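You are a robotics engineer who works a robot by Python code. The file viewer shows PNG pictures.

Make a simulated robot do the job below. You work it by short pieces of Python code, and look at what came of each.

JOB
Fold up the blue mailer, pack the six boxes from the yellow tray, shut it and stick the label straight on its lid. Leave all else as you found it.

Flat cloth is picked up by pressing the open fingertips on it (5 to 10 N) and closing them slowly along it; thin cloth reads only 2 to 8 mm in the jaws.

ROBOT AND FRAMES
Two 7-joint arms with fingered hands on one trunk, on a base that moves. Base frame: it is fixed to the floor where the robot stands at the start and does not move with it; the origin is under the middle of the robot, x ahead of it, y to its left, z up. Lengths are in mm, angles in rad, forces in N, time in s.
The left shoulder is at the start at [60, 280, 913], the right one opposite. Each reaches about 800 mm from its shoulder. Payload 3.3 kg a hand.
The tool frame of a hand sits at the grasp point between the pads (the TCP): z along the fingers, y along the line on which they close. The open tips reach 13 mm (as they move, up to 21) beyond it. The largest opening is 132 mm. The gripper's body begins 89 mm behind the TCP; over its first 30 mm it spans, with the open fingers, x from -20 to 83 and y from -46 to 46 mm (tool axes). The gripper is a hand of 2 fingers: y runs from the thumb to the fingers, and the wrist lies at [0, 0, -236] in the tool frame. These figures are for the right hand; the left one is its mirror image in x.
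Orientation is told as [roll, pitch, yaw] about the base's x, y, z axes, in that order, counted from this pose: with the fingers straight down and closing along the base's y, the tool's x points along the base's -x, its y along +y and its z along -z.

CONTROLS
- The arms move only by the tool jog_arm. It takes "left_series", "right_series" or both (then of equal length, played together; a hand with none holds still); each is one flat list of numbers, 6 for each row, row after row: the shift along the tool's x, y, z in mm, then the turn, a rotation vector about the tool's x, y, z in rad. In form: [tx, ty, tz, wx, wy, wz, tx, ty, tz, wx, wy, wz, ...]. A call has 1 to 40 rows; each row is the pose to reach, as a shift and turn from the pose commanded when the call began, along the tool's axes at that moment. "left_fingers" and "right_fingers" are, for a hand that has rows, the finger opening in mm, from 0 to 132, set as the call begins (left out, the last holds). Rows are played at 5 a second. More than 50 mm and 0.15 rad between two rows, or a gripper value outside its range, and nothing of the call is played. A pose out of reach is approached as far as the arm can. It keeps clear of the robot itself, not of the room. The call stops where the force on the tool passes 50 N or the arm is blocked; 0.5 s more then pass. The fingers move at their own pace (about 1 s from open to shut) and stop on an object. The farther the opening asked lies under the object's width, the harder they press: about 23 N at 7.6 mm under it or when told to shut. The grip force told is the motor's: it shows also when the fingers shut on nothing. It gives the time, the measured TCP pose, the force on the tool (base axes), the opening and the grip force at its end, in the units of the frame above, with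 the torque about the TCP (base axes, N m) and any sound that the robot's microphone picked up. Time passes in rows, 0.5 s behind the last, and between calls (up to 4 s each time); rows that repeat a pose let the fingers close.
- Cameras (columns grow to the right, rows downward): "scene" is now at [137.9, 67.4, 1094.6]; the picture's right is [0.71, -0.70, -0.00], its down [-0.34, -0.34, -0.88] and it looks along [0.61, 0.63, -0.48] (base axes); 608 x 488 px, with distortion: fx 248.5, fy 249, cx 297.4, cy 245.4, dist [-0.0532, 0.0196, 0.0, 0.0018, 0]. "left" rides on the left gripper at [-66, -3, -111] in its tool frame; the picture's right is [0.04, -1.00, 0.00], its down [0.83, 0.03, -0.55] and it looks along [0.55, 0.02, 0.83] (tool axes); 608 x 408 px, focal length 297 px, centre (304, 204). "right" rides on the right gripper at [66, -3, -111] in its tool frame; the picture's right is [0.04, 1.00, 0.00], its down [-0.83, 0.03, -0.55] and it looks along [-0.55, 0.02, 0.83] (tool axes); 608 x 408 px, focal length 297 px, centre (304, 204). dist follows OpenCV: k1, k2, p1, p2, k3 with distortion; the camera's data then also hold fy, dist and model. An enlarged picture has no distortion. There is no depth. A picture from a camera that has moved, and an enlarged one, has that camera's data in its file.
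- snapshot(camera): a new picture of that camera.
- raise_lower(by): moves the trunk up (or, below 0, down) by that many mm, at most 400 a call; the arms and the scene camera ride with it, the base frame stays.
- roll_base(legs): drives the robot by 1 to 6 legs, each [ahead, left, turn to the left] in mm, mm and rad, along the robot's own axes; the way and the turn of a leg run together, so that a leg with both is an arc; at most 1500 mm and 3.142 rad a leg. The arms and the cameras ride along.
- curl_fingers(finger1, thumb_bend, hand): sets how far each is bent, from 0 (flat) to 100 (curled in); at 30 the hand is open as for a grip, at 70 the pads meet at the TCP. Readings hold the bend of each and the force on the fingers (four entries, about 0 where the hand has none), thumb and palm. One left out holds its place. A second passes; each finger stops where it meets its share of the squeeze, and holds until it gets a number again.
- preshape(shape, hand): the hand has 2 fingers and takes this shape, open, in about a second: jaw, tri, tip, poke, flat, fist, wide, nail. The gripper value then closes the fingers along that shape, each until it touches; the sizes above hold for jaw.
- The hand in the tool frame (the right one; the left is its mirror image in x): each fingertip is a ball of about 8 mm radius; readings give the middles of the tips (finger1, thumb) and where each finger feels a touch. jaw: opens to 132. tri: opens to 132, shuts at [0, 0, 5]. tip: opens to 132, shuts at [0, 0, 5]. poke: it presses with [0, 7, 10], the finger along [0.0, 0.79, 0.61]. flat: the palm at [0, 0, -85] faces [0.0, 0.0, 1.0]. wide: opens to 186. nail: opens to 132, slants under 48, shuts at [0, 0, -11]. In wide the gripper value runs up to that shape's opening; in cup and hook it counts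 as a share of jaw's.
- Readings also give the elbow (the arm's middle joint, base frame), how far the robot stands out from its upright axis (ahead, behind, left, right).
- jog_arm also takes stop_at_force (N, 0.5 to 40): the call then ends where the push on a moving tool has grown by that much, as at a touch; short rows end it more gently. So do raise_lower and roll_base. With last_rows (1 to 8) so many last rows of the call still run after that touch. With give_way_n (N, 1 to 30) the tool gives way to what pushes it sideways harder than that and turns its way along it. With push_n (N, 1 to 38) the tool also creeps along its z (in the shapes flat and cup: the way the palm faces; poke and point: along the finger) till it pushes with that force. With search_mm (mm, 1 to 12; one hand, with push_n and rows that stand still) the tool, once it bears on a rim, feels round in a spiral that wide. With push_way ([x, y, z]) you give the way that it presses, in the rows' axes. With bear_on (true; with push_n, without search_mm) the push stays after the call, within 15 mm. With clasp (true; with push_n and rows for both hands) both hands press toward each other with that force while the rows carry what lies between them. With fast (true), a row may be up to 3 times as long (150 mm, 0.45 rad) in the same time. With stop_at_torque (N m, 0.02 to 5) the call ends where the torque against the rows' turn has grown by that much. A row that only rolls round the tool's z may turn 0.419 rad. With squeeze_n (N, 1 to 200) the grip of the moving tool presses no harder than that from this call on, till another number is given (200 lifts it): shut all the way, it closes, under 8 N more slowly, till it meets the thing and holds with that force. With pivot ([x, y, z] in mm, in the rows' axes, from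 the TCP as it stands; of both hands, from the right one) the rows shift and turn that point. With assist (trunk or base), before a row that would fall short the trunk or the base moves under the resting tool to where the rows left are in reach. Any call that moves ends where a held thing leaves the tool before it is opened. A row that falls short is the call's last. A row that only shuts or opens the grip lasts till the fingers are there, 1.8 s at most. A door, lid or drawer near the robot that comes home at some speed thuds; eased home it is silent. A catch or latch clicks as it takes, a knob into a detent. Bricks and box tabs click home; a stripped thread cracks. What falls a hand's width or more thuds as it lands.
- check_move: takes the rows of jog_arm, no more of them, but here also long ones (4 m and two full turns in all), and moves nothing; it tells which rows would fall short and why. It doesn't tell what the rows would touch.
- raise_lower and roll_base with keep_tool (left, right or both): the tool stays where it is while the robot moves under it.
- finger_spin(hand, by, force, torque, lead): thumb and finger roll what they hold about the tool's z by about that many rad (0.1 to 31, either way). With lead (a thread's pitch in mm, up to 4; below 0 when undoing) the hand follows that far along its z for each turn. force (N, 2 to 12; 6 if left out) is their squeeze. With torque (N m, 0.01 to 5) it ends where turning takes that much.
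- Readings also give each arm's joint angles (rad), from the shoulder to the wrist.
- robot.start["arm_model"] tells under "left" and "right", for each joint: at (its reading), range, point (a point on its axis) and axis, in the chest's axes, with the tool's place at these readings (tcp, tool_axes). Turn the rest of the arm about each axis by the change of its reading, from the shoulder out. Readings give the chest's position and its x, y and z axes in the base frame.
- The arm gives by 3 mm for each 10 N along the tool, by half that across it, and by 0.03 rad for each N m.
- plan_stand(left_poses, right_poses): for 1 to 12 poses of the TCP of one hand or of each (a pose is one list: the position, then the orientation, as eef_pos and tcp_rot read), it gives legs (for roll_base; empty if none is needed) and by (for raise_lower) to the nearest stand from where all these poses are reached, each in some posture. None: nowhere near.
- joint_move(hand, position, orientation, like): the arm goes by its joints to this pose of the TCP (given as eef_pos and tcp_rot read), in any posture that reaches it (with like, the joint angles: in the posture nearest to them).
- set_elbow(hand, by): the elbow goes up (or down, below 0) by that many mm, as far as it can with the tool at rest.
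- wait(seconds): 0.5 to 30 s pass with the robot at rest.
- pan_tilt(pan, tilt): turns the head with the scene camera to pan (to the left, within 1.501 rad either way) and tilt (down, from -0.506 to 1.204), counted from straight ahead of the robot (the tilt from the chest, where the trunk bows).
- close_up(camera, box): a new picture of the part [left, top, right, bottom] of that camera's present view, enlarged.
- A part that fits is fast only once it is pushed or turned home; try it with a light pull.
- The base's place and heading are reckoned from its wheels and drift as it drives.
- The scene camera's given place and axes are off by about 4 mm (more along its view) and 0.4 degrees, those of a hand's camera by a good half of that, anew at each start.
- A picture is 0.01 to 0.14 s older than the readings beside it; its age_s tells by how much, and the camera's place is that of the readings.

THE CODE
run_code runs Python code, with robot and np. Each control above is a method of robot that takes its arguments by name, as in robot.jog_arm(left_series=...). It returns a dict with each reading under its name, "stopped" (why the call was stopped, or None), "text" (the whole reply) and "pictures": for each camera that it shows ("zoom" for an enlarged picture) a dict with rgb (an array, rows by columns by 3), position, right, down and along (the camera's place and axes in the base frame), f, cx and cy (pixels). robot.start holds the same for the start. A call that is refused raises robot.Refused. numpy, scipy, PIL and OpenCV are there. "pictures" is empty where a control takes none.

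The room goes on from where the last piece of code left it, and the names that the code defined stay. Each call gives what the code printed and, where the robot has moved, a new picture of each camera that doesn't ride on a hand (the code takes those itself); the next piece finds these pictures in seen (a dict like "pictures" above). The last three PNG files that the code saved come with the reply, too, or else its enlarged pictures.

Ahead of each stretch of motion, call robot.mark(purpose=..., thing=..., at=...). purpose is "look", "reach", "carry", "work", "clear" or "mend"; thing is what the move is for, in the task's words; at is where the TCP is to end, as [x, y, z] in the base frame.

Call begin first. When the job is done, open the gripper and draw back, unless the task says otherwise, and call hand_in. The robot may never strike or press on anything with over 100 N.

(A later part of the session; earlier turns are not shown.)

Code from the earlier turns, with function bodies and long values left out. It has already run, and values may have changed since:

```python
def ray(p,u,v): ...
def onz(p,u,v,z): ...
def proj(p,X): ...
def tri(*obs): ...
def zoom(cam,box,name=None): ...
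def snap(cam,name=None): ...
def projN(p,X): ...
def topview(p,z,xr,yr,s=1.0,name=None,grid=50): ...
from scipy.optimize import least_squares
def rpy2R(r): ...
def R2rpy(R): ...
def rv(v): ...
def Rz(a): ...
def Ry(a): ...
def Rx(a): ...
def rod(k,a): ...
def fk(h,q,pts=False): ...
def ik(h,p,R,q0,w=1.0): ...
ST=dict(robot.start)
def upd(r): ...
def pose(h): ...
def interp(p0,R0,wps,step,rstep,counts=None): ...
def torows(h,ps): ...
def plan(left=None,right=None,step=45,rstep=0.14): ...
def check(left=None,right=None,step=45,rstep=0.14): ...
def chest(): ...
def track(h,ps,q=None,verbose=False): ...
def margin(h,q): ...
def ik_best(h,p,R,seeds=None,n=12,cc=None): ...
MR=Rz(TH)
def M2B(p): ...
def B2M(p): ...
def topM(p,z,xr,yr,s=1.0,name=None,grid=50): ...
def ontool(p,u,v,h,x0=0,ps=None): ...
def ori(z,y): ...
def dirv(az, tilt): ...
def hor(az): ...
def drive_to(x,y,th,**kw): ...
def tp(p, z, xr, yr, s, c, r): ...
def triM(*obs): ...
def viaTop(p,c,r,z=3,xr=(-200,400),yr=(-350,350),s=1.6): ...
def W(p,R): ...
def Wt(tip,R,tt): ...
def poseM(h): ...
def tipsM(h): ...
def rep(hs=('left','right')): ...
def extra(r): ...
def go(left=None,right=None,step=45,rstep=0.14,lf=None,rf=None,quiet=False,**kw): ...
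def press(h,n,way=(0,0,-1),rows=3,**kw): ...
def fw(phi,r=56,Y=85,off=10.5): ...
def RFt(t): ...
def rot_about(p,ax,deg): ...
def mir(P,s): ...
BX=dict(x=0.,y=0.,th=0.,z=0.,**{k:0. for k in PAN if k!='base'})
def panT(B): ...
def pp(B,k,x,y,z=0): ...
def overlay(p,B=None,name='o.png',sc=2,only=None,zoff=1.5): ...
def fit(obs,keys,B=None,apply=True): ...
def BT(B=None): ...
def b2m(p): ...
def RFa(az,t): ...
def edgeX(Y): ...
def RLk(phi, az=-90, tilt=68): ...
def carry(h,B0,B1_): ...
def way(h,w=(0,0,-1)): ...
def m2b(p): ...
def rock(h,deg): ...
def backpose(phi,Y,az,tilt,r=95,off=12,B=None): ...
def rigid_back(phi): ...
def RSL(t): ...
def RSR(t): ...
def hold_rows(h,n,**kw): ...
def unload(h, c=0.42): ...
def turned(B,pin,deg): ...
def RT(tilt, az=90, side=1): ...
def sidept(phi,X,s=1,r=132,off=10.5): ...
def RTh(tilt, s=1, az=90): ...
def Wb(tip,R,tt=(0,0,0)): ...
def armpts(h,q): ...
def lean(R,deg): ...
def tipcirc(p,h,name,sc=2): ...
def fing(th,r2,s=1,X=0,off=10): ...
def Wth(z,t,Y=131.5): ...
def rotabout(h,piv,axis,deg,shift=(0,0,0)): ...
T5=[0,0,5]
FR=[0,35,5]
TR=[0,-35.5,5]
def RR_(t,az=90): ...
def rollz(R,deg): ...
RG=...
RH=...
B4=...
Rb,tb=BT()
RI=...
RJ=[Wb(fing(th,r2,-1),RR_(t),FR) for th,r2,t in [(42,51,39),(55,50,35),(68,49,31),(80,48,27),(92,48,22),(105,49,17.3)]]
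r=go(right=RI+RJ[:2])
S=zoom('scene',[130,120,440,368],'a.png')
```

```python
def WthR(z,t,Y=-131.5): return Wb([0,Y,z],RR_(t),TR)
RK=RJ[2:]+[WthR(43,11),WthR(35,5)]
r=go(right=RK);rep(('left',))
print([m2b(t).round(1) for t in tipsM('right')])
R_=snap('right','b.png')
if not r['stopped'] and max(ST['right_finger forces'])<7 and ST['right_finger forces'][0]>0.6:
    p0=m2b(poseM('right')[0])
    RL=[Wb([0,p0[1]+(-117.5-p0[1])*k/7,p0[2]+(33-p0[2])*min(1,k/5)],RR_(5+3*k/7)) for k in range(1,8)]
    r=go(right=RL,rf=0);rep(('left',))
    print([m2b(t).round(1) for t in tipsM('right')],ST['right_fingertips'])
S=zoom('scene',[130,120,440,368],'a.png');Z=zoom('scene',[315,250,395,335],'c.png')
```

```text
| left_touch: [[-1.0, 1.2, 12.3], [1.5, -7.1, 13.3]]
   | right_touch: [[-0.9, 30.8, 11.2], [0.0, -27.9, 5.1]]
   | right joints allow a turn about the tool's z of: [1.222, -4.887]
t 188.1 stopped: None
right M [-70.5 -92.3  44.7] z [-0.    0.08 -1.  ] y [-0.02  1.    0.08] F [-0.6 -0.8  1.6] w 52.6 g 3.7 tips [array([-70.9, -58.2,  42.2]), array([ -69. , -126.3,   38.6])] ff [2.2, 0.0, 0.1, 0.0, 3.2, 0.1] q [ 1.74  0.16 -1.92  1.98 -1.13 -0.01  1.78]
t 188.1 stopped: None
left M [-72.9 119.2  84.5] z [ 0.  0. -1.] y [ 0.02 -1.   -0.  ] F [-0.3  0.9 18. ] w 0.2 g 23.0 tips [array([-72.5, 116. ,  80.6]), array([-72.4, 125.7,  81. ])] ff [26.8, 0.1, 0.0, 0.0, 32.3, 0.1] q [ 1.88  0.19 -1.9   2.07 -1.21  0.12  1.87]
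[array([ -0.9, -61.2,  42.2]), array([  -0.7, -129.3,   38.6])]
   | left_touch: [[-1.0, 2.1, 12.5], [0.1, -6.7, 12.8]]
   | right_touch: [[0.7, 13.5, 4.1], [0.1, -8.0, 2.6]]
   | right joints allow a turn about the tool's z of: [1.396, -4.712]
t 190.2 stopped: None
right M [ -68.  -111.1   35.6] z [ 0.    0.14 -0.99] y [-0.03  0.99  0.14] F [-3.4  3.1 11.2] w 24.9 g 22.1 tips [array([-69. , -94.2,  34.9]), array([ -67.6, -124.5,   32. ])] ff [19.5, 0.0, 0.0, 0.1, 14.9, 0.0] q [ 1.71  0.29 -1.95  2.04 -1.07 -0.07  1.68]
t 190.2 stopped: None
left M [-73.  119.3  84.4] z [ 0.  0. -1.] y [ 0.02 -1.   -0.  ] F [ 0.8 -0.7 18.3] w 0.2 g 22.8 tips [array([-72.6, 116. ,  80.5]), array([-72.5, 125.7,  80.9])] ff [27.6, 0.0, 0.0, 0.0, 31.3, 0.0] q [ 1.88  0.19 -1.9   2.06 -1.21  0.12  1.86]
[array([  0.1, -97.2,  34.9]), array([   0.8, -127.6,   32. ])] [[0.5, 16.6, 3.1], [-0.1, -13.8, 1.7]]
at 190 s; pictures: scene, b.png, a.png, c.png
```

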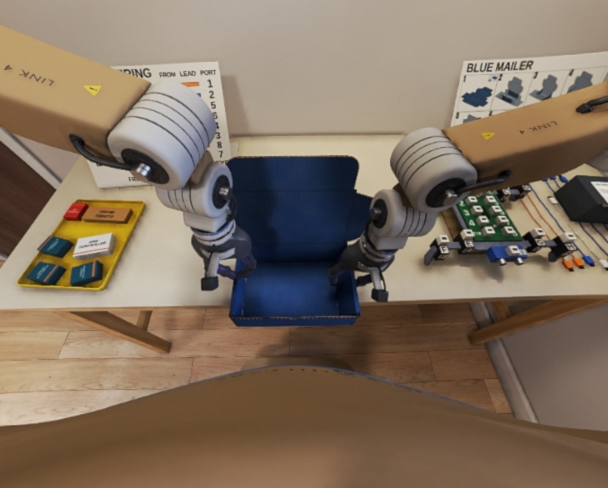

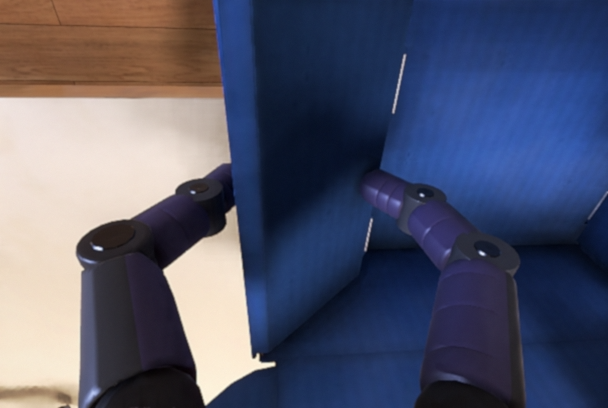

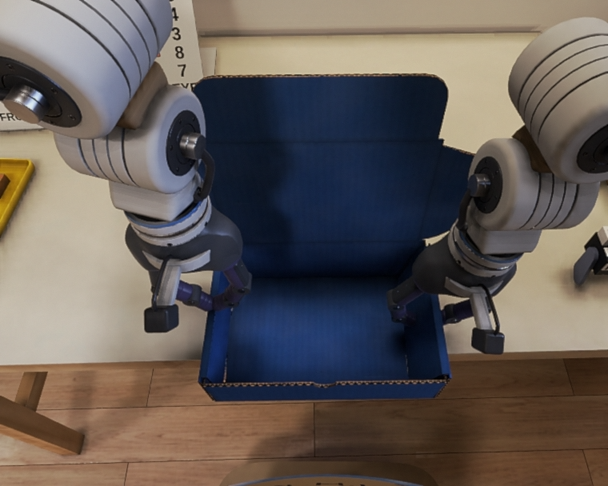

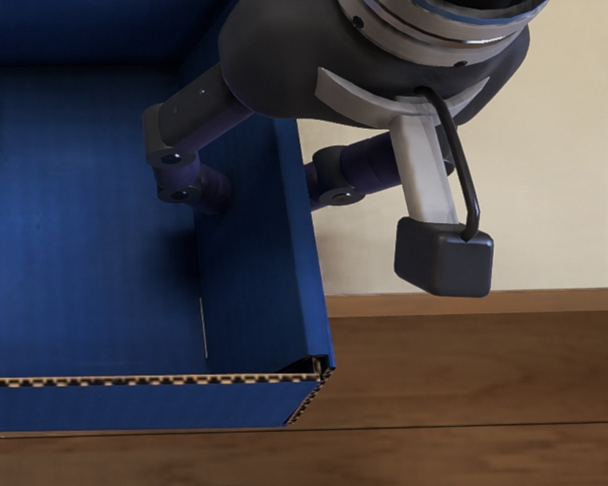

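```python
unload('right')
th_=tipsM('right')[1]
w=[rotabout('right',th_,Rb[:,0],a,Rb@[sx,sy,sz]) for a,sx,sy,sz in [(2,-0.5,0.3,2.5),(4,-1,0.5,4.5),(6,-1.4,0.5,4.8),(7,-1.4,0.5,4.8)]]
print(MR.T@w[-1][1][:,2])
r=go(right=w);rep(('left',))
print([m2b(t).round(1) for t in tipsM('right')],ST['right_fingertips'])
Z=zoom('scene',[315,250,395,335],'c.png')
```

```text
[-0.003  0.262 -0.965]
   | left_touch: [[-0.2, 1.9, 12.5], [0.2, -7.1, 11.5]]
   | right_touch: [[0.5, 5.7, 0.7], [0.0, -4.2, 2.5]]
   | right joints allow a turn about the tool's z of: [1.396, -4.712]
t 191.6 stopped: None
right M [ -69.9 -115.1   36.6] z [-0.    0.25 -0.97] y [-0.02  0.97  0.25] F [ 0.7  0.4 -0.3] w 15.4 g 22.8 tips [array([ -69.7, -104.5,   35.6]), array([ -69.3, -124.7,   31.9])] ff [16.2, 0.0, 0.1, 0.0, 16.1, 0.0] q [ 1.68  0.43 -1.94  2.1  -0.99 -0.11  1.59]
t 191.6 stopped: None
left M [-73.  119.   84.4] z [ 0.  0. -1.] y [ 0.02 -1.   -0.  ] F [ 0.2  0.6 18.5] w 0.2 g 23.0 tips [array([-72.6, 115.8,  80.5]), array([-72.5, 125.5,  80.9])] ff [26.9, 0.0, 0.0, 0.1, 32.5, 0.0] q [ 1.88  0.19 -1.9   2.07 -1.21  0.12  1.87]
[array([  -0.8, -107.5,   35.6]), array([  -0.9, -127.7,   31.9])] [[-0.4, 10.0, 3.7], [-0.4, -10.5, 2.1]]
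at 192 s; pictures: scene, c.png
```

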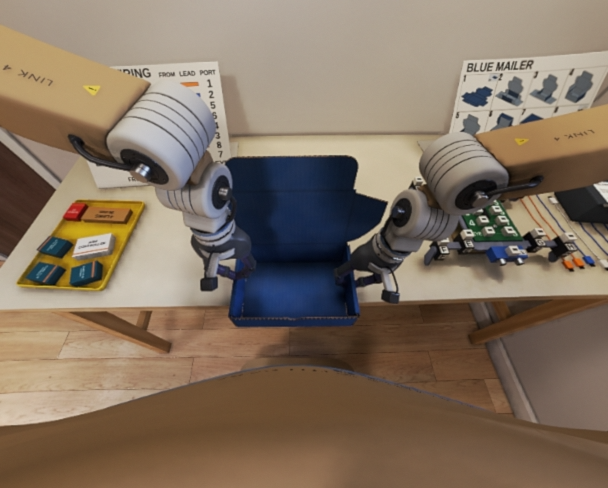

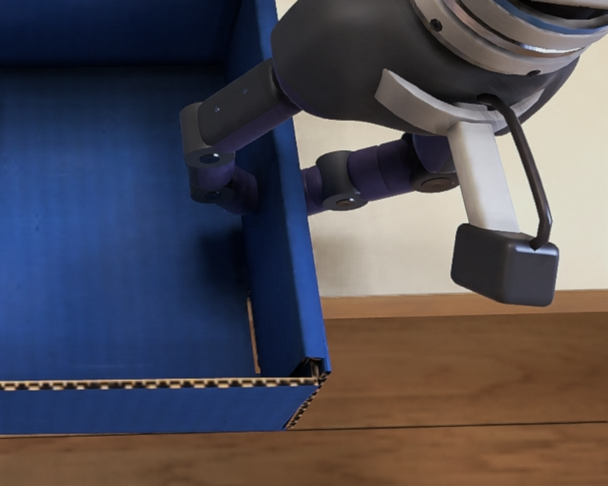

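```python
T4=zoom('scene',[10,190,160,300],'a.png')
topM(T4,0,(-130,300),(380,760),2.0,'b.png')
G=zoom('scene',[40,280,260,420],'c.png')
for nm in ('T2','T3','T4'):
    p=globals()[nm];print(nm,B2M(p['position']).round(0),p['f'])
```

```text
T2 [-558. -261.  648.] 1475.6
T3 [-343.   -4.  607.] 1088.2
T4 [-283.   -4.  528.] 942.9
at 192 s; pictures: a.png, b.png, c.png
```

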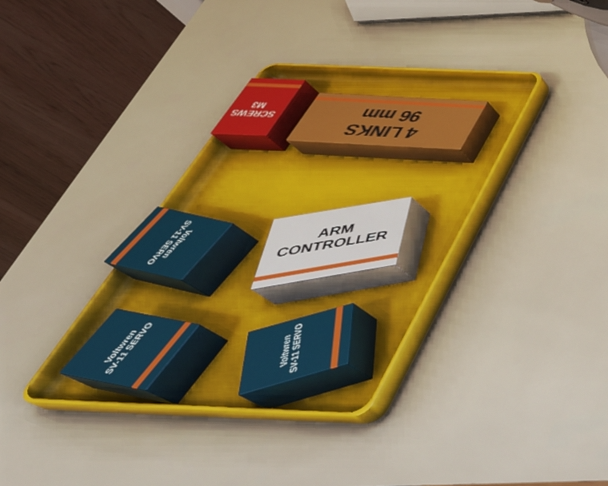

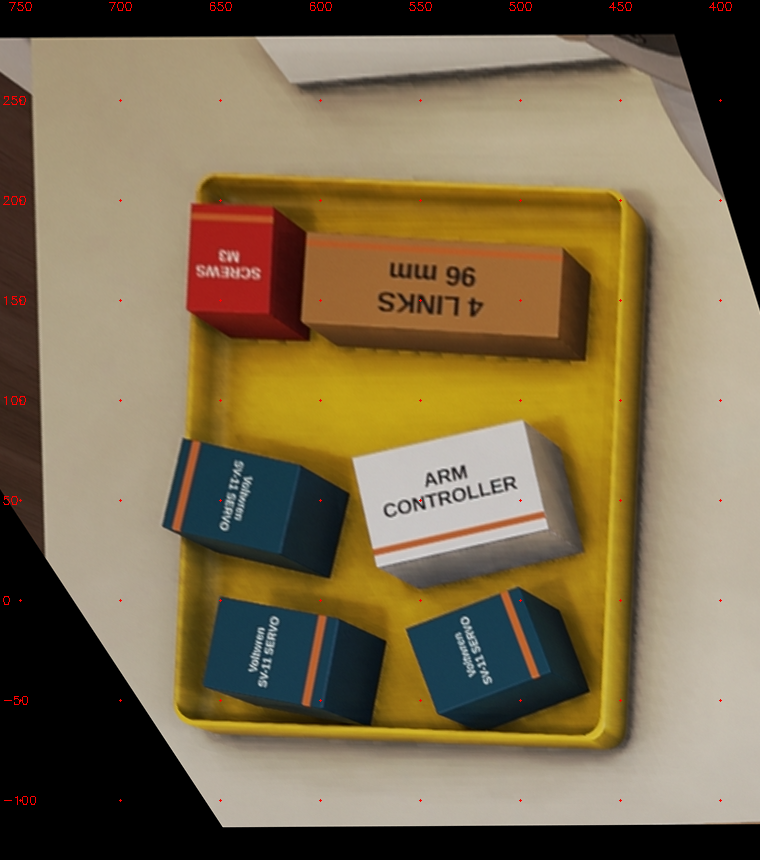

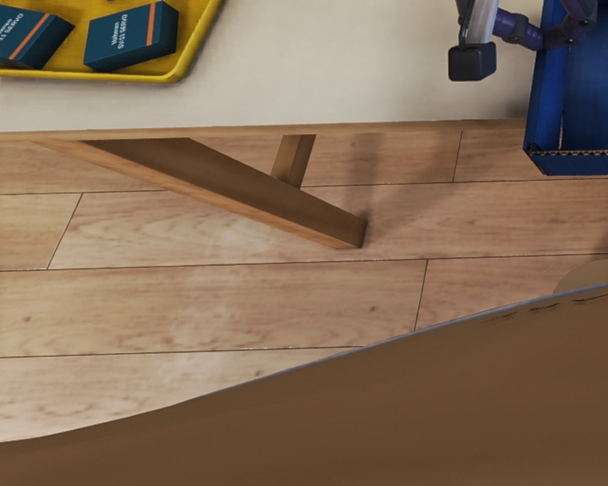

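```python
print('leg foot',B2M(onz(G,360,248,0)).round(0),B2M(onz(G,366,221,0)).round(0),B2M(onz(G,330,248,0)).round(0))
def cpt(v,i,top,z0=2.5):
    x,y,a,Lx,Ly,H=v;s=[(1,1),(1,-1),(-1,-1),(-1,1)][i]
    return np.array([x,y,z0+(H if top else 0)])+Rz(np.radians(a))@[s[0]*Lx/2,s[1]*Ly/2,0]
def fitbox(obs,v0,z0=2.5,fix=None):
    def f(v):
        out=[]
        for p,i,top,uv in obs:
            X=M2B(cpt(v,i,top,z0));d=(X-p['position'])@p['along'];out+=list((proj(p,X)-np.array(uv))*d/p['f'])
        if fix: out+=[(v[k]-x)*5 for k,x in fix.items()]
        return np.array(out)
    s=least_squares(f,v0);print(s.x.round(1),'rms',np.sqrt((s.fun**2).mean()).round(2));return s.x
# corner order: 0 far-left,1 far-right,2 near-right,3 near-left
O4={'sA':([(117,309),(192,323),(138,394),(62,372)],{1:(227,340),2:(178,404)}),
'sB':([(247,332),(353,304),(347,364),(238,394)],{1:(377,319),2:(373,378),3:(258,407)}),
'sC':([(160,207),(231,223),(176,284),(105,262)],{1:(258,241),2:(210,296)}),
'ctl':([(272,221),(413,197),(396,264),(251,289)],{1:(431,213),2:(415,277),3:(272,304)}),
'lnk':([(318,94),(486,101),(459,150),(286,141)],{1:(499,116),2:(473,162),3:(303,153)}),
'scr':([(252,78),(305,81),(266,136),(210,133)],{1:(319,93),2:(283,151),3:(232,149)})}
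def mkobs(p,o): return [(p,i,True,uv) for i,uv in enumerate(o[0]) if uv is not None]+[(p,i,False,uv) for i,uv in o[1].items()]
IT={}
for k,o in O4.items():
    c=B2M(onz(T4,*np.mean(o[0],0),845));print(k,end=' ');IT[k]=fitbox(mkobs(T4,o),[c[0],c[1],0,45,55,22])
print('tray rim',[B2M(onz(T4,*uv,832)).round(0) for uv in [(262,65),(546,73),(372,418),(22,402)]])
```

```text
leg foot [ -81.  660. -820.] [ -32.  663. -820.] [ -81.  717. -820.]
sA [-39.3 593.5 -10.4  43.5  51.7  24.9] rms 1.09
sB [-36.  499.5  19.3  42.5  59.8  19.2] rms 0.9
sC [ 36.  613.9 -13.5  44.2  54.5  22.3] rms 0.92
ctl [ 39.9 513.7  12.9  52.5  85.6  18. ] rms 0.43
lnk [142.5 525.7  -3.2  42.6 123.2  15.3] rms 0.4
scr [154.5 621.9  -1.8  52.   38.2  16. ] rms 0.73
tray rim [array([200., 648.,  12.]), array([193., 435.,  12.]), array([-76., 443.,  12.]), array([-67., 654.,  12.])]
at 192 s; pictures: none, as the robot has not moved
```

```python
SH=np.array([-10,255,0.])
def RV(yaw_y,tilt=0,az=0):  # vertical hand, tool y along azimuth yaw_y (deg, M); lean about the closing axis
    R=ori([0,0,-1],hor(yaw_y));return R@Ry(np.radians(tilt))
G_={'lnk':RV(180-3.2),'ctl':RV(180+12.9),'sC':RV(180-13.5),'scr':RV(180-1.8),'sA':RV(-90-10.4),'sB':RV(-90+19.3)}
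q0=np.array(ST['left_joint angles'])
q=q0
for k in ['lnk','ctl','sB','sA','sC','scr']:
    v=IT[k];p=np.array([v[0],v[1],20])-SH
    ps=interp(*W(np.array([-10,120,120.]),RV(-90)),[W(p+[0,0,90],G_[k]),W(p,G_[k])],45,0.14)[0]
    q,e=track('left',ps,q0);print(k,q.round(2),round(e,1))
for p in [(-1,-38,20),(-1,38,20),(35,-38,40),(-30,38,40)]:
    q,e=track('left',[W(np.array(p,float)+[0,3,0],RV(-90+1.4))],q0);print(p,q.round(2),round(e,1),armpts('left',q)[3:].tolist())
```

```text
lnk [ 1.69  0.11 -2.55  0.79 -0.84  0.7  -0.72] 0.0
ctl [ 1.85  0.4  -2.35  1.57 -0.89  0.24 -0.19] 0.0
sB [ 1.75  0.57 -2.08  1.93 -1.12 -0.02  1.66] 0.0
sA [ 1.82  0.83 -2.2   1.93 -1.08 -0.01  0.86] 0.0
sC [ 1.91  0.61 -2.49  1.56 -0.84  0.27 -0.88] 0.0
scr [ 1.55  0.18 -2.55  0.4  -0.97  0.84 -1.08] 4.4
(-1, -38, 20) [ 1.53 -0.38 -1.8   0.89 -1.37  0.08  1.31] 0.5 [[-16.0, 139.0, 364.0], [64.0, -40.0, 327.0], [69.0, -39.0, 256.0], [69.0, -39.0, 201.0]]
(-1, 38, 20) [ 1.73 -0.13 -2.07  1.41 -1.08  0.21  1.58] 0.0 [[11.0, 211.0, 412.0], [57.0, 36.0, 326.0], [71.0, 36.0, 256.0], [71.0, 36.0, 201.0]]
(35, -38, 40) [ 1.61 -0.38 -1.89  0.82 -1.3   0.23  1.26] 9.3 [[-15.0, 140.0, 383.0], [82.0, -31.0, 345.0], [99.0, -28.0, 277.0], [100.0, -30.0, 222.0]]
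(-30, 38, 40) [ 1.76 -0.09 -1.99  1.59 -1.13  0.16  1.69] 0.0 [[12.0, 221.0, 425.0], [31.0, 38.0, 346.0], [42.0, 37.0, 276.0], [42.0, 37.0, 221.0]]
at 192 s; pictures: none, as the robot has not moved
```

```python
SH=np.array([30,235,0.])
unload('left');pL,RL_=poseM('left')
v=IT['lnk'];pre=np.array([v[0],v[1],125])-SH
LK=[W(pL+[-3,0,32],RL_),W(np.array([-70,170,140.]),RV(-100)),W(np.array([-25,255,150.]),RV(-140)),W(pre,G_['lnk'])]
c0=np.mean(tipsM('right'),0)
RM_=[rotabout('right',c0,Rb[:,0],-a,[sx,sy,sz]) for a,sx,sy,sz in [(8,0,0,-0.5),(17,0,0,-1),(17,14,12,1.0),(17,30,25,1.5)]]
c=check(left=LK,right=RM_)
if 'short' not in c['text']:
    robot.mark(purpose='carry',thing='blue mailer (slide it onto the bench, next to the tray)',at=[float(x) for x in RM_[-1][0]+MR@SH])
    r=go(left=LK,right=RM_,lf=70)
    S=zoom('scene',[130,120,440,368],'a.png');Z=zoom('scene',[300,235,380,320],'b.png')
```

```text
check 14 rows: every row is in reach
left fingertips at the last pose, as now bent (base frame): [[587.0, 766.0, 943.0], [597.0, 768.0, 944.0]]
right fingertips at the last pose, as now bent (base frame): [[537.0, 372.0, 856.0], [542.0, 352.0, 857.0]]
   | right_touch: [[0.3, 4.2, 2.8], [0.8, -5.5, 3.0]]
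   | left joints allow a turn about the tool's z of: [2.269, -3.84]
   | right joints allow a turn about the tool's z of: [1.396, -4.363]
t 195.6 stopped: None
left M [111.4 289.6 127. ] z [-0. -0. -1.] y [-1.    0.05  0.  ] F [-0.8 -0.1  0.2] w 69.5 g 0.0 tips [array([ 68.2, 291.8, 121.9]), array([155. , 286.8, 122.3])] ff [0.1, 0.0, 0.0, 0.0, 0.0, 0.0] q [ 2.02  0.35 -2.31  1.26 -1.13  0.55 -0.75]
right M [-39.9 -90.2  39.8] z [ 0.01 -0.03 -1.  ] y [-0.03  1.   -0.03] F [0.1 0.3 0.4] w 12.6 g 23.1 tips [array([-39.6, -81.1,  36.5]), array([ -39.4, -100.9,   37.5])] ff [17.9, 0.0, 0.0, 0.0, 17.8, 0.0] q [ 1.77  0.03 -1.97  1.77 -1.19  0.09  1.7 ]
at 196 s; pictures: scene, a.png, b.png
```

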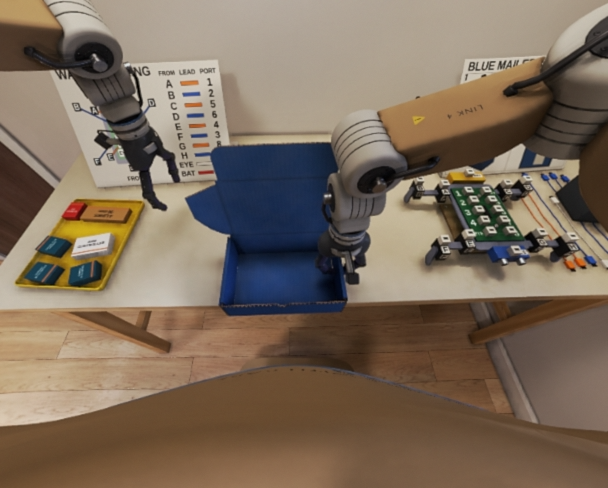

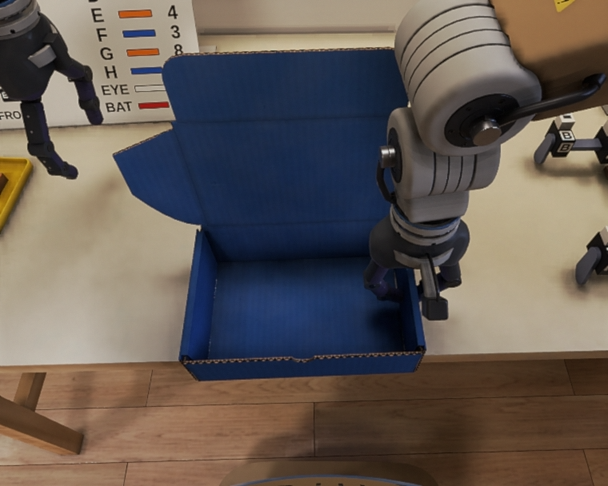

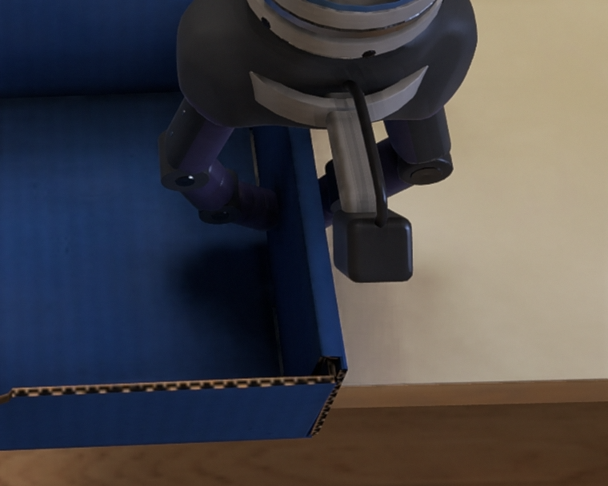

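```python
r=upd(robot.roll_base(legs=[[31,235,0]]));extra(r);rep()
print(ST['robot x, y, heading'],ST['stands out'])
F1=snap('scene');S=zoom('scene',[130,120,440,368],'a.png');L=snap('left','b.png');T5_=zoom('scene',[40,185,220,320],'c.png')
```

```text
| right_touch: [[-0.2, 4.1, 3.6], [-0.3, -4.7, 2.9]]
t 197.7 stopped: None
left M [139.1 523.5 126.4] z [-0.   -0.01 -1.  ] y [-1.    0.05  0.  ] F [0.7 1.  0.2] w 69.5 g 0.1 tips [array([ 95.8, 525.7, 121.3]), array([182.7, 520.9, 121.7])] ff [0.0, 0.0, 0.0, 0.0, 0.0, 0.1] q [ 2.02  0.35 -2.31  1.26 -1.13  0.55 -0.75]
right M [-10.6 145.1  39.5] z [ 0.01 -0.04 -1.  ] y [-0.03  1.   -0.04] F [-1.2  0.3 -1. ] w 12.6 g 23.1 tips [array([-10.4, 154.2,  36.2]), array([-10.1, 134.4,  37.2])] ff [18.4, 0.1, 0.0, 0.0, 18.6, 0.1] q [ 1.77  0.03 -1.97  1.77 -1.19  0.09  1.7 ]
[163.9, 591.5, 0.263] [562.0, 306.0, 440.0, 341.0]
at 198 s; pictures: scene, a.png, b.png, c.png
```

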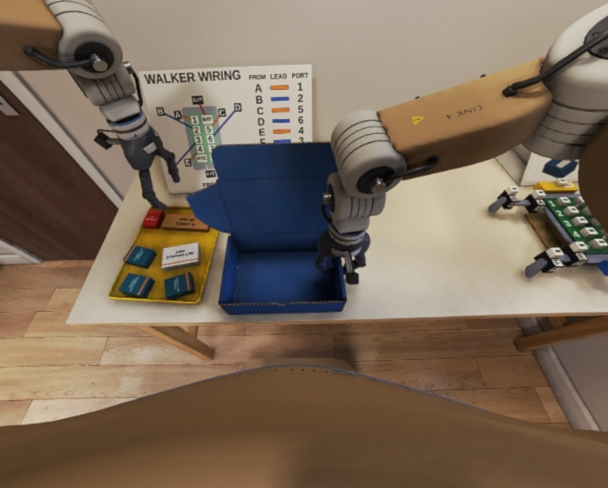

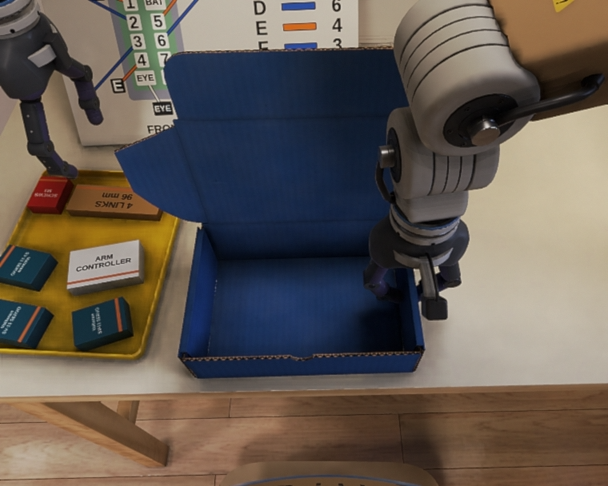

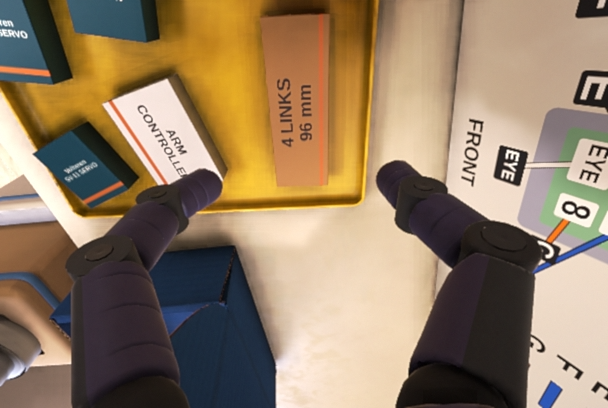

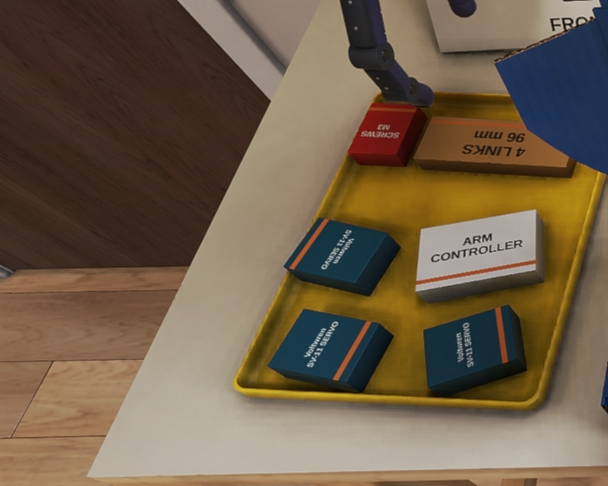

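```python
pR,RR=poseM('right')
robot.mark(purpose='work',thing='right side wall tabs of the blue mailer',at=[float(x) for x in M2B(pR+[0,0,48])])
r=go(right=[W(pR+[0,0,-3.5],RR),W(pR+[0,0,-6.5],RR)])
c0=np.mean(tipsM('right'),0);unload('right')
Rv=ori([0,0,-1],RR[:,1])
r=go(right=[W(np.array([c0[0],c0[1]+0.6,40]),RR),W(np.array([c0[0],c0[1],46]),Rv)],rf=30)
Z=zoom('scene',[300,235,380,320],'b.png');R_=snap('right','c.png')
```

```text
| right_touch: [[-0.2, 3.8, 3.7], [0.1, -4.9, 1.7]]
   | right joints allow a turn about the tool's z of: [1.396, -4.189]
t 198.4 stopped: None
right M [-12.  144.1  35.9] z [ 0.01 -0.03 -1.  ] y [-0.03  1.   -0.03] F [-3.4 -1.3  9.7] w 13.0 g 23.0 tips [array([-11.8, 153.2,  32.6]), array([-11.6, 134.2,  33.9])] ff [20.0, 0.0, 0.0, 0.1, 21.4, 0.1] q [ 1.76  0.03 -1.97  1.76 -1.18  0.09  1.69]
   | right joints allow a turn about the tool's z of: [1.396, -4.887]
t 199.4 stopped: None
right M [-13.2 143.3  47.7] z [ 0. -0. -1.] y [-0.03  1.   -0.  ] F [0.4 0.9 1.2] w 31.5 g 0.0 tips [array([-14. , 165.4,  42.7]), array([-12.4, 121.5,  44. ])] ff [0.0, 0.0, 0.0, 0.1, 0.0, 0.0] q [ 1.78  0.07 -1.95  1.81 -1.18  0.09  1.7 ]
at 199 s; pictures: scene, b.png, c.png
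```

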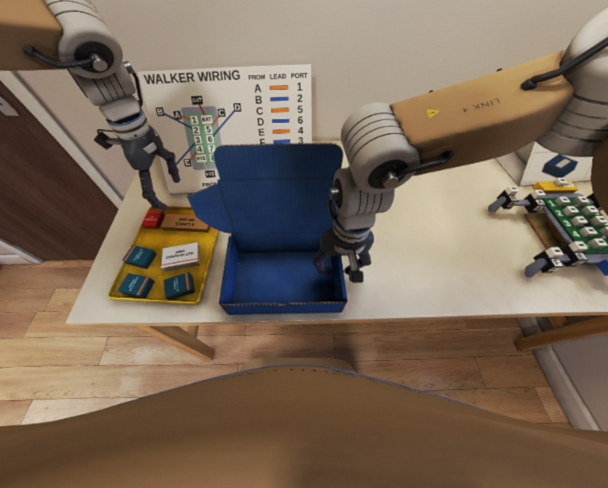

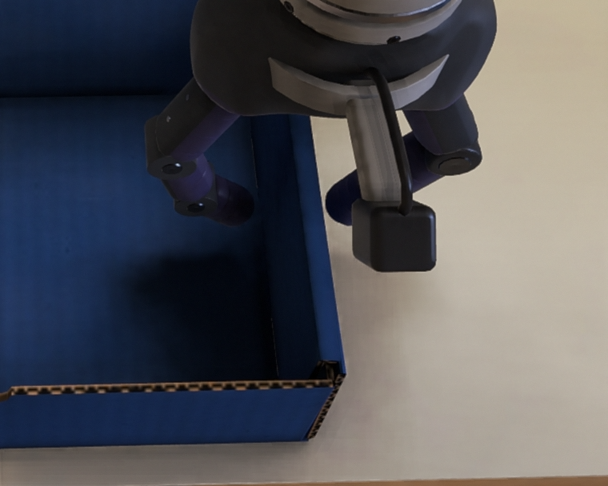

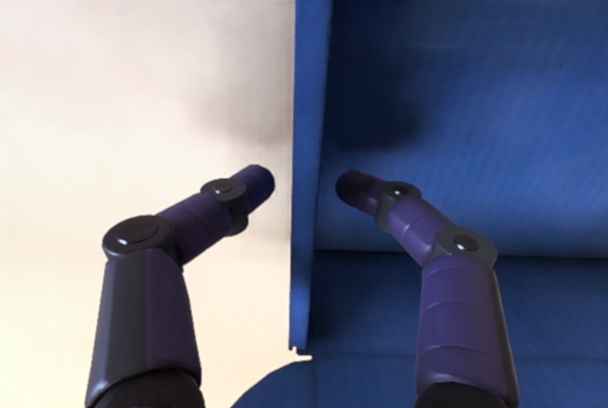

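```python
pts=np.array([B2M(onz(R_,*uv,895)) for uv in [(296,10),(331,10),(292,180),(318,180),(289,340),(306,340)]]);print(pts.round(1))
mid=(pts[0::2]+pts[1::2])/2;k_,b_=np.polyfit(mid[:,0],mid[:,1],1);Yw=k_*-12+b_;print('wall Y',Yw,'yaw',np.degrees(k_))
if abs(Yw-143.5)<4:
    r=go(right=[W(np.array([-12,Yw,72.]),Rv),W(np.array([-12,Yw,93.]),Rv)],quiet=True)
    r=go(right=[W(np.array([-12,Yw,92.]),Rv),W(np.array([-12,Yw,90.]),Rv)],rf=0)
    r=press('right',18,rows=7)
Z=zoom('scene',[300,235,380,320],'b.png');S=zoom('scene',[130,120,440,368],'a.png')
```

```text
[[-79.1 136.8  75. ]
 [-79.7 145.   75. ]
 [-33.6 138.3  75. ]
 [-34.2 146.5  75. ]
 [ 54.6 141.4  75. ]
 [ 54.  149.6  75. ]]
wall Y 143.21951336911894 yaw 1.990666000614821
   | right joints allow a turn about the tool's z of: [1.222, -4.887]
   | right joints allow a turn about the tool's z of: [1.222, -4.887]
t 201.6 stopped: None
right M [-12.2 142.2  90.2] z [-0.   -0.01 -1.  ] y [-0.03  1.   -0.  ] F [0.2 0.4 0.3] w 16.9 g 0.1 tips [array([-12.8, 158.7,  84.7]), array([-11.4, 126.4,  85.9])] ff [0.1, 0.0, 0.1, 0.0, 0.0, 0.0] q [ 1.87  0.09 -1.87  1.84 -1.24  0.19  1.71]
   | left_mean force: [-0.05, 0.05, -0.12]
   | right_mean force: [-0.54, -1.64, 13.75]
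   | right_touch: [[-0.2, 3.2, 7.7], [-0.1, -4.1, 10.1]]
   | right joints allow a turn about the tool's z of: [1.222, -4.887]
t 203.5 stopped: None
right M [-10.9 144.   84.3] z [ 0.   -0.01 -1.  ] y [-0.03  1.   -0.01] F [ 0.1 -0.8 17.4] w 3.4 g 4.9 tips [array([-11.1, 150.5,  80.3]), array([-10.6, 138.6,  82.5])] ff [6.6, 0.0, 0.0, 0.0, 17.3, 0.0] q [ 1.85  0.09 -1.88  1.83 -1.24  0.18  1.7 ]
at 204 s; pictures: scene, b.png, a.png
```

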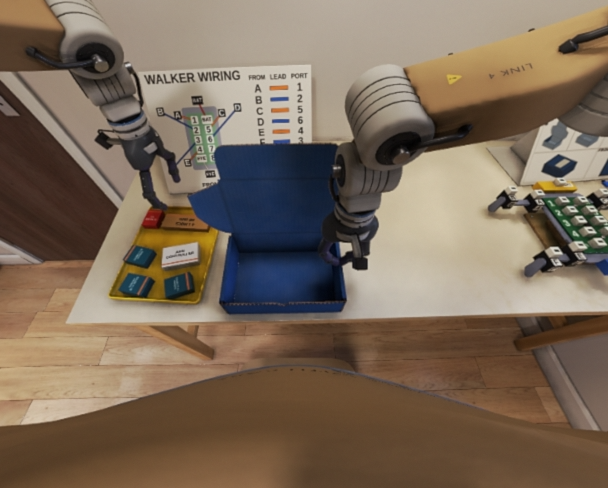

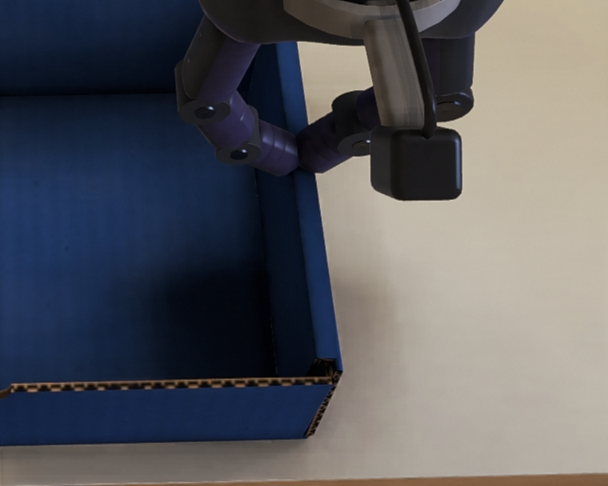

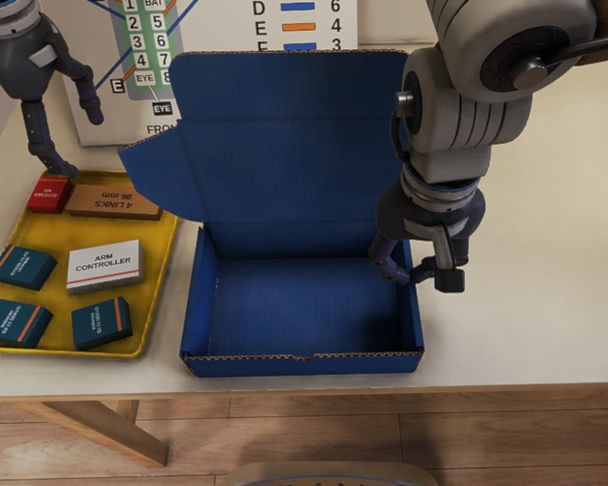

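```python
c0=np.mean(tipsM('right'),0)-[0,0,4]
w=[rotabout('right',c0,[1,0.035,0],-a) for a in (4,8,12,14,14)]
print(MR.T@w[-1][1][:,2])
r=go(right=w,push_n=21,push_way=way('right'))
print(ST['right_fingertips'],ST['right_touch'])
Z=zoom('scene',[300,235,380,320],'b.png')
```

```text
[ 0.009 -0.248 -0.969]
   | right_touch: [[-0.2, 1.2, 6.8], [0.1, -5.4, 8.5]]
   | right joints allow a turn about the tool's z of: [1.222, -1.92]
   | heard: click, click
t 204.8 stopped: None
right M [-10.2 147.4  81.2] z [ 0.01 -0.25 -0.97] y [-0.03  0.97 -0.25] F [-1.8  1.3 19.5] w 3.8 g 5.1 tips [array([-10. , 151.4,  77.8]), array([ -9.9, 140.6,  80.4])] ff [7.6, 0.0, 0.0, 0.0, 16.2, 0.1] q [ 1.87 -0.19 -1.95  1.58 -1.39  0.3   1.69]
[[-0.3, 4.7, 2.3], [-0.1, -6.4, 2.5]] [[-0.2, 1.2, 6.8], [0.1, -5.4, 8.5]]
at 205 s; pictures: scene, b.png
```

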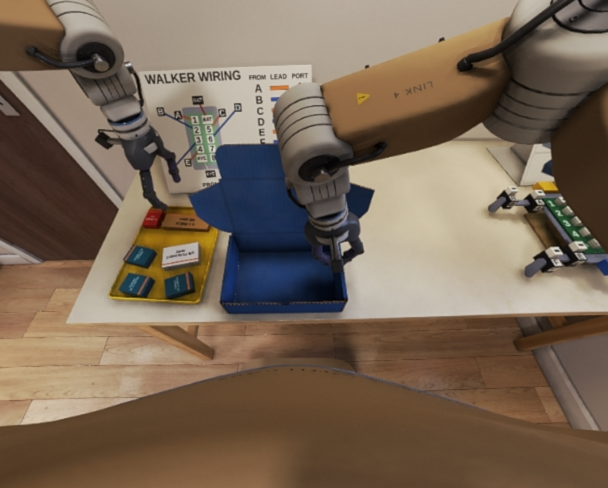

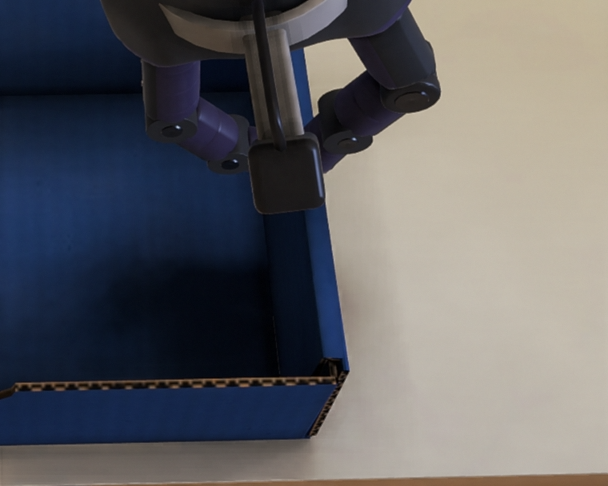

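```python
O5={'sA':([(304,309),(372,322),(334,380),(268,363)],{1:(392,337),2:(358,392)}),
'sB':([(423,329),(509,305),(515,360),(427,386)],{1:(521,319),2:(527,370)}),
'sC':([(319,218),(384,231),(349,283),(283,266)],{1:(401,247),2:(369,295)}),
'ctl':([(421,228),(537,209),(535,268),(414,287)],{1:(543,222),2:(543,281),3:(426,303)}),
'lnk':([(433,117),None,None,(414,157)],{2:(571,177),3:(422,169)}),
'scr':([(374,102),(417,104),(389,152),(347,151)],{1:(428,117),2:(405,165),3:(358,164)})}
IT5={}
for k,o in O5.items():
    print(k,end=' ');IT5[k]=fitbox(mkobs(T5_,o),IT[k])
print('links by hand cam',end=' ');fitbox(mkobs(L,([(330,14),(328,185),(275,186),(262,16)],{})),IT['lnk'],fix={5:16})
print('sB by hand cam',end=' ');fitbox(mkobs(L,([(87,122),(128,190),(89,208),(34,153)],{0:(104,122),1:(139,178)})),IT['sB'])
Za=zoom('scene',[100,240,210,320],'a.png');Zb=zoom('scene',[125,185,225,260],'b.png');Zl=zoom('left',[220,0,420,220],'c.png')
```

```text
sA [-39.9 594.7 -12.1  42.3  50.9  26.7] rms 0.81
sB [-38.1 496.4  19.4  42.6  57.7  21.9] rms 0.42
sC [ 35.1 613.8 -12.9  43.5  54.2  23.8] rms 0.77
ctl [ 39.4 512.8  12.   52.5  84.1  19.3] rms 0.67
lnk [142.  525.   -3.5  42.1 122.9  14.8] rms 0.28
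scr [153.6 620.7  -4.4  51.7  37.3  18.1] rms 1.05
links by hand cam [135.2 522.4  -4.   43.9 123.   16. ] rms 0.47
sB by hand cam [-42.3 493.9  14.4  48.   55.2  20.8] rms 2.71
at 205 s; pictures: a.png, b.png, c.png
```

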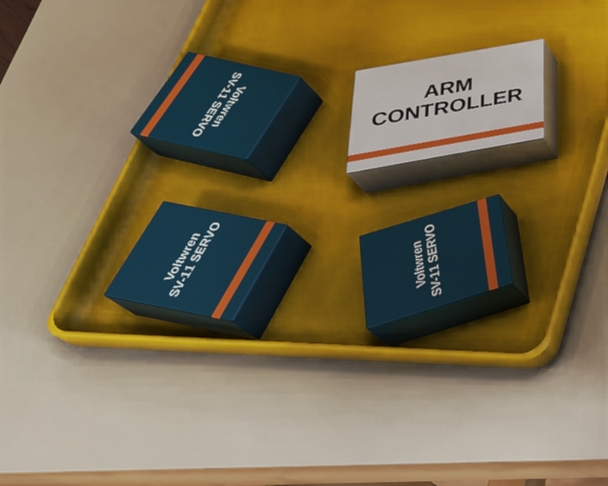

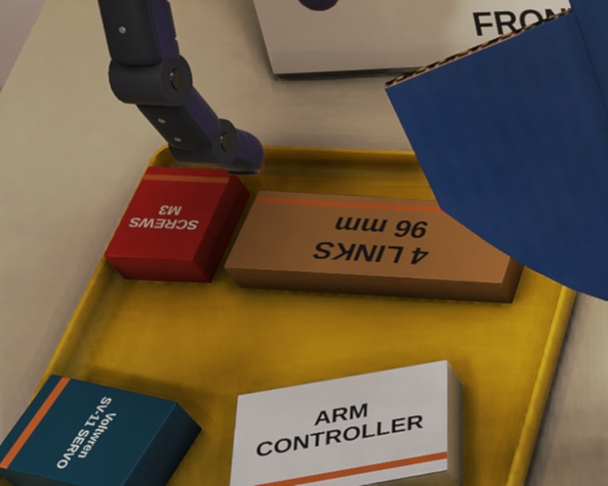

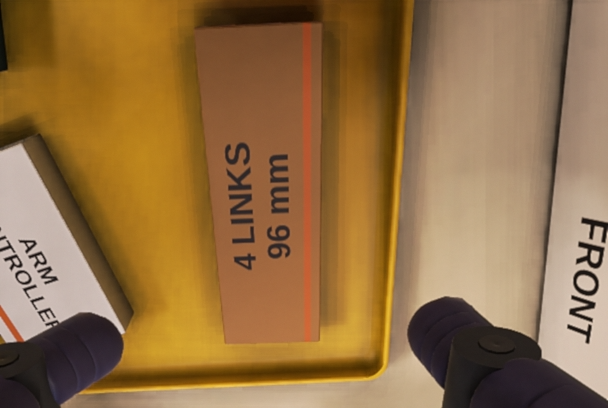

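```python
OFF=np.array([-3.5,-2.5])
IT5['lnk'][:2]=np.array([138.3,522.4])-OFF;IT5['lnk'][2]=-3.7
def ipos(k,z): v=IT5[k];return np.array([v[0]+OFF[0],v[1]+OFF[1],z])
unload('right');pR,RR=poseM('right')
RP=[W(pR+[0,0,36],RR),W(np.array([-5,95,175.]),RV(125)),W(np.array([25,30,250.]),RV(182))]
Rg=RV(180-3.7)
LP=[W(ipos('lnk',85),Rg),W(ipos('lnk',40),Rg),W(ipos('lnk',18.5),Rg)]
c=check(left=LP,right=RP)
if 'short' not in c['text']:
    robot.mark(purpose='reach',thing='4 LINKS box',at=[float(x) for x in LP[-1][0]])
    r=go(left=LP,right=RP,lf=57,rf=34)
    S=zoom('scene',[130,120,440,368],'a.png');L=snap('left','b.png')
```

```text
check 14 rows: every row is in reach
left fingertips at the last pose, as now bent (base frame): [[516.0, 992.0, 834.0], [600.0, 1008.0, 834.0]]
right fingertips at the last pose, as now bent (base frame): [[566.0, 490.0, 1068.0], [577.0, 493.0, 1068.0]]
   | left joints allow a turn about the tool's z of: [2.269, -4.014]
   | right joints allow a turn about the tool's z of: [3.142, -2.967]
t 208.7 stopped: None
left M [138.2 522.6  18.1] z [-0.  0. -1.] y [-1.    0.07  0.  ] F [-0.6 -0.7  0. ] w 56.9 g 0.2 tips [array([102.7, 524.7,  13.1]), array([174.7, 519.9,  13.9])] ff [0.1, 0.0, 0.0, 0.0, 0.0, 0.0] q [ 1.74  0.36 -2.23  1.15 -1.05  0.36 -0.8 ]
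right M [ 22.6  28.3 251.2] z [-0.  0. -1.] y [-1.   -0.04  0.  ] F [-0.1  0.3 -0.1] w 34.1 g 0.0 tips [array([ -0.8,  27.6, 246. ]), array([ 47.4,  29.2, 247.5])] ff [0.0, 0.0, 0.0, 0.0, 0.0, 0.0] q [ 2.41  0.39 -2.06  1.86 -1.23  0.67 -0.2 ]
at 209 s; pictures: scene, a.png, b.png
```

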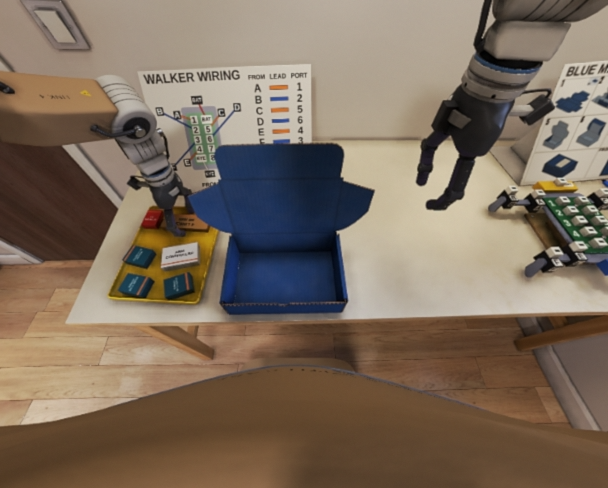

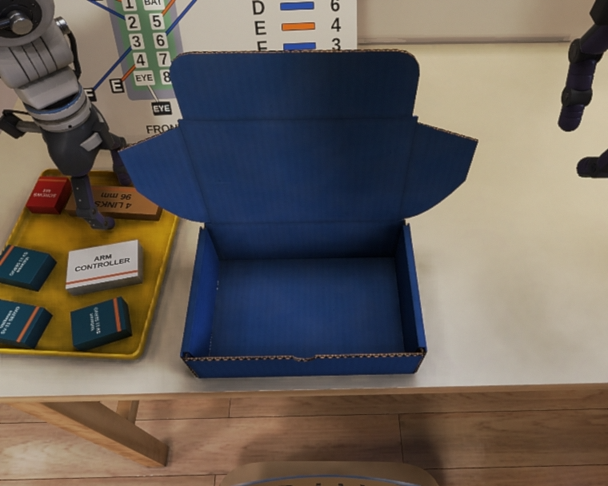

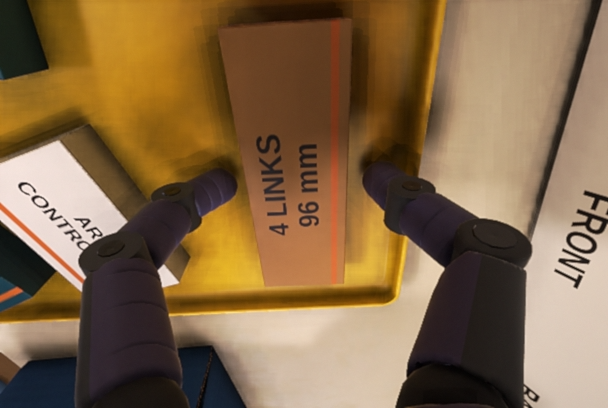

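```python
BX.update(x=-12,y=262,th=2,outR=90,topR=90,inR=90,feR=90,beR=90,front=87,back=87,lid=-5)
fit([(S,'outL',(-78,193.4,-1.5),(180.5,355)),(S,'outR',(-78,-193.4,-1.5),(426.5,350)),(S,'base',(-78,121,-1.5),(195.5,377.5)),(S,'base',(-78,-121,-1.5),(416,372.5)),(S,'lid',(296,109.4,0),(180,120)),(S,'lid',(296,-109.4,0),(418,117)),(S,'wingL',(267,172.5,0),(118,151)),(S,'wingR',(267,-172.5,0),(478.5,140.5)),(S,'lid',(149,109.4,0),(205,222.5)),(S,'lid',(149,-109.4,0),(404,219.5)),(S,'tuck',(362.5,83,0),(191,52)),(S,'tuck',(362.5,-83,0),(398,50))],['x','y','th','lid','back','wingL','wingR','tuck'])
overlay(S,name='a.png')
robot.mark(purpose='reach',thing='4 LINKS box',at=[float(x) for x in pose('left')[0]])
r=hold_rows('left',1,left_fingers=30,squeeze_n=12);rep(('left',))
L=snap('left','b.png')
```

```text
{'x': -13.9, 'y': 259.0, 'th': 1.6, 'lid': -2.2, 'back': 87.3, 'wingL': 7.6, 'wingR': 0.1, 'tuck': 0.0} res mm [-1.1 -0.5  0.8  0.1  3.3 -0.4 -1.6  0.8 -0.8  0.1 -1.   0.1  1.6  0.3 -1.1  0.4  7.4  0.9 -6.1  1.2 -0.   0.3 -1.4  0. ]
   | left_mean force: [0.05, 0.33, 0.06]
   | left_touch: [[0.0, 21.7, 4.9], [-0.4, -22.2, 4.8]]
   | right_mean force: [0.14, 0.05, -0.2]
   | left joints allow a turn about the tool's z of: [2.269, -4.014]
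t 209.8 stopped: None
left M [138.  522.7  18.4] z [-0.  0. -1.] y [-1.    0.07  0.  ] F [ 0.   0.8 -0.4] w 40.7 g 11.6 tips [array([111.3, 524.5,  13.8]), array([165.8, 520.7,  14.7])] ff [10.2, 0.0, 0.1, 0.1, 10.2, 0.1] q [ 1.74  0.36 -2.23  1.15 -1.05  0.36 -0.8 ]
at 210 s; pictures: scene, a.png, b.png
```

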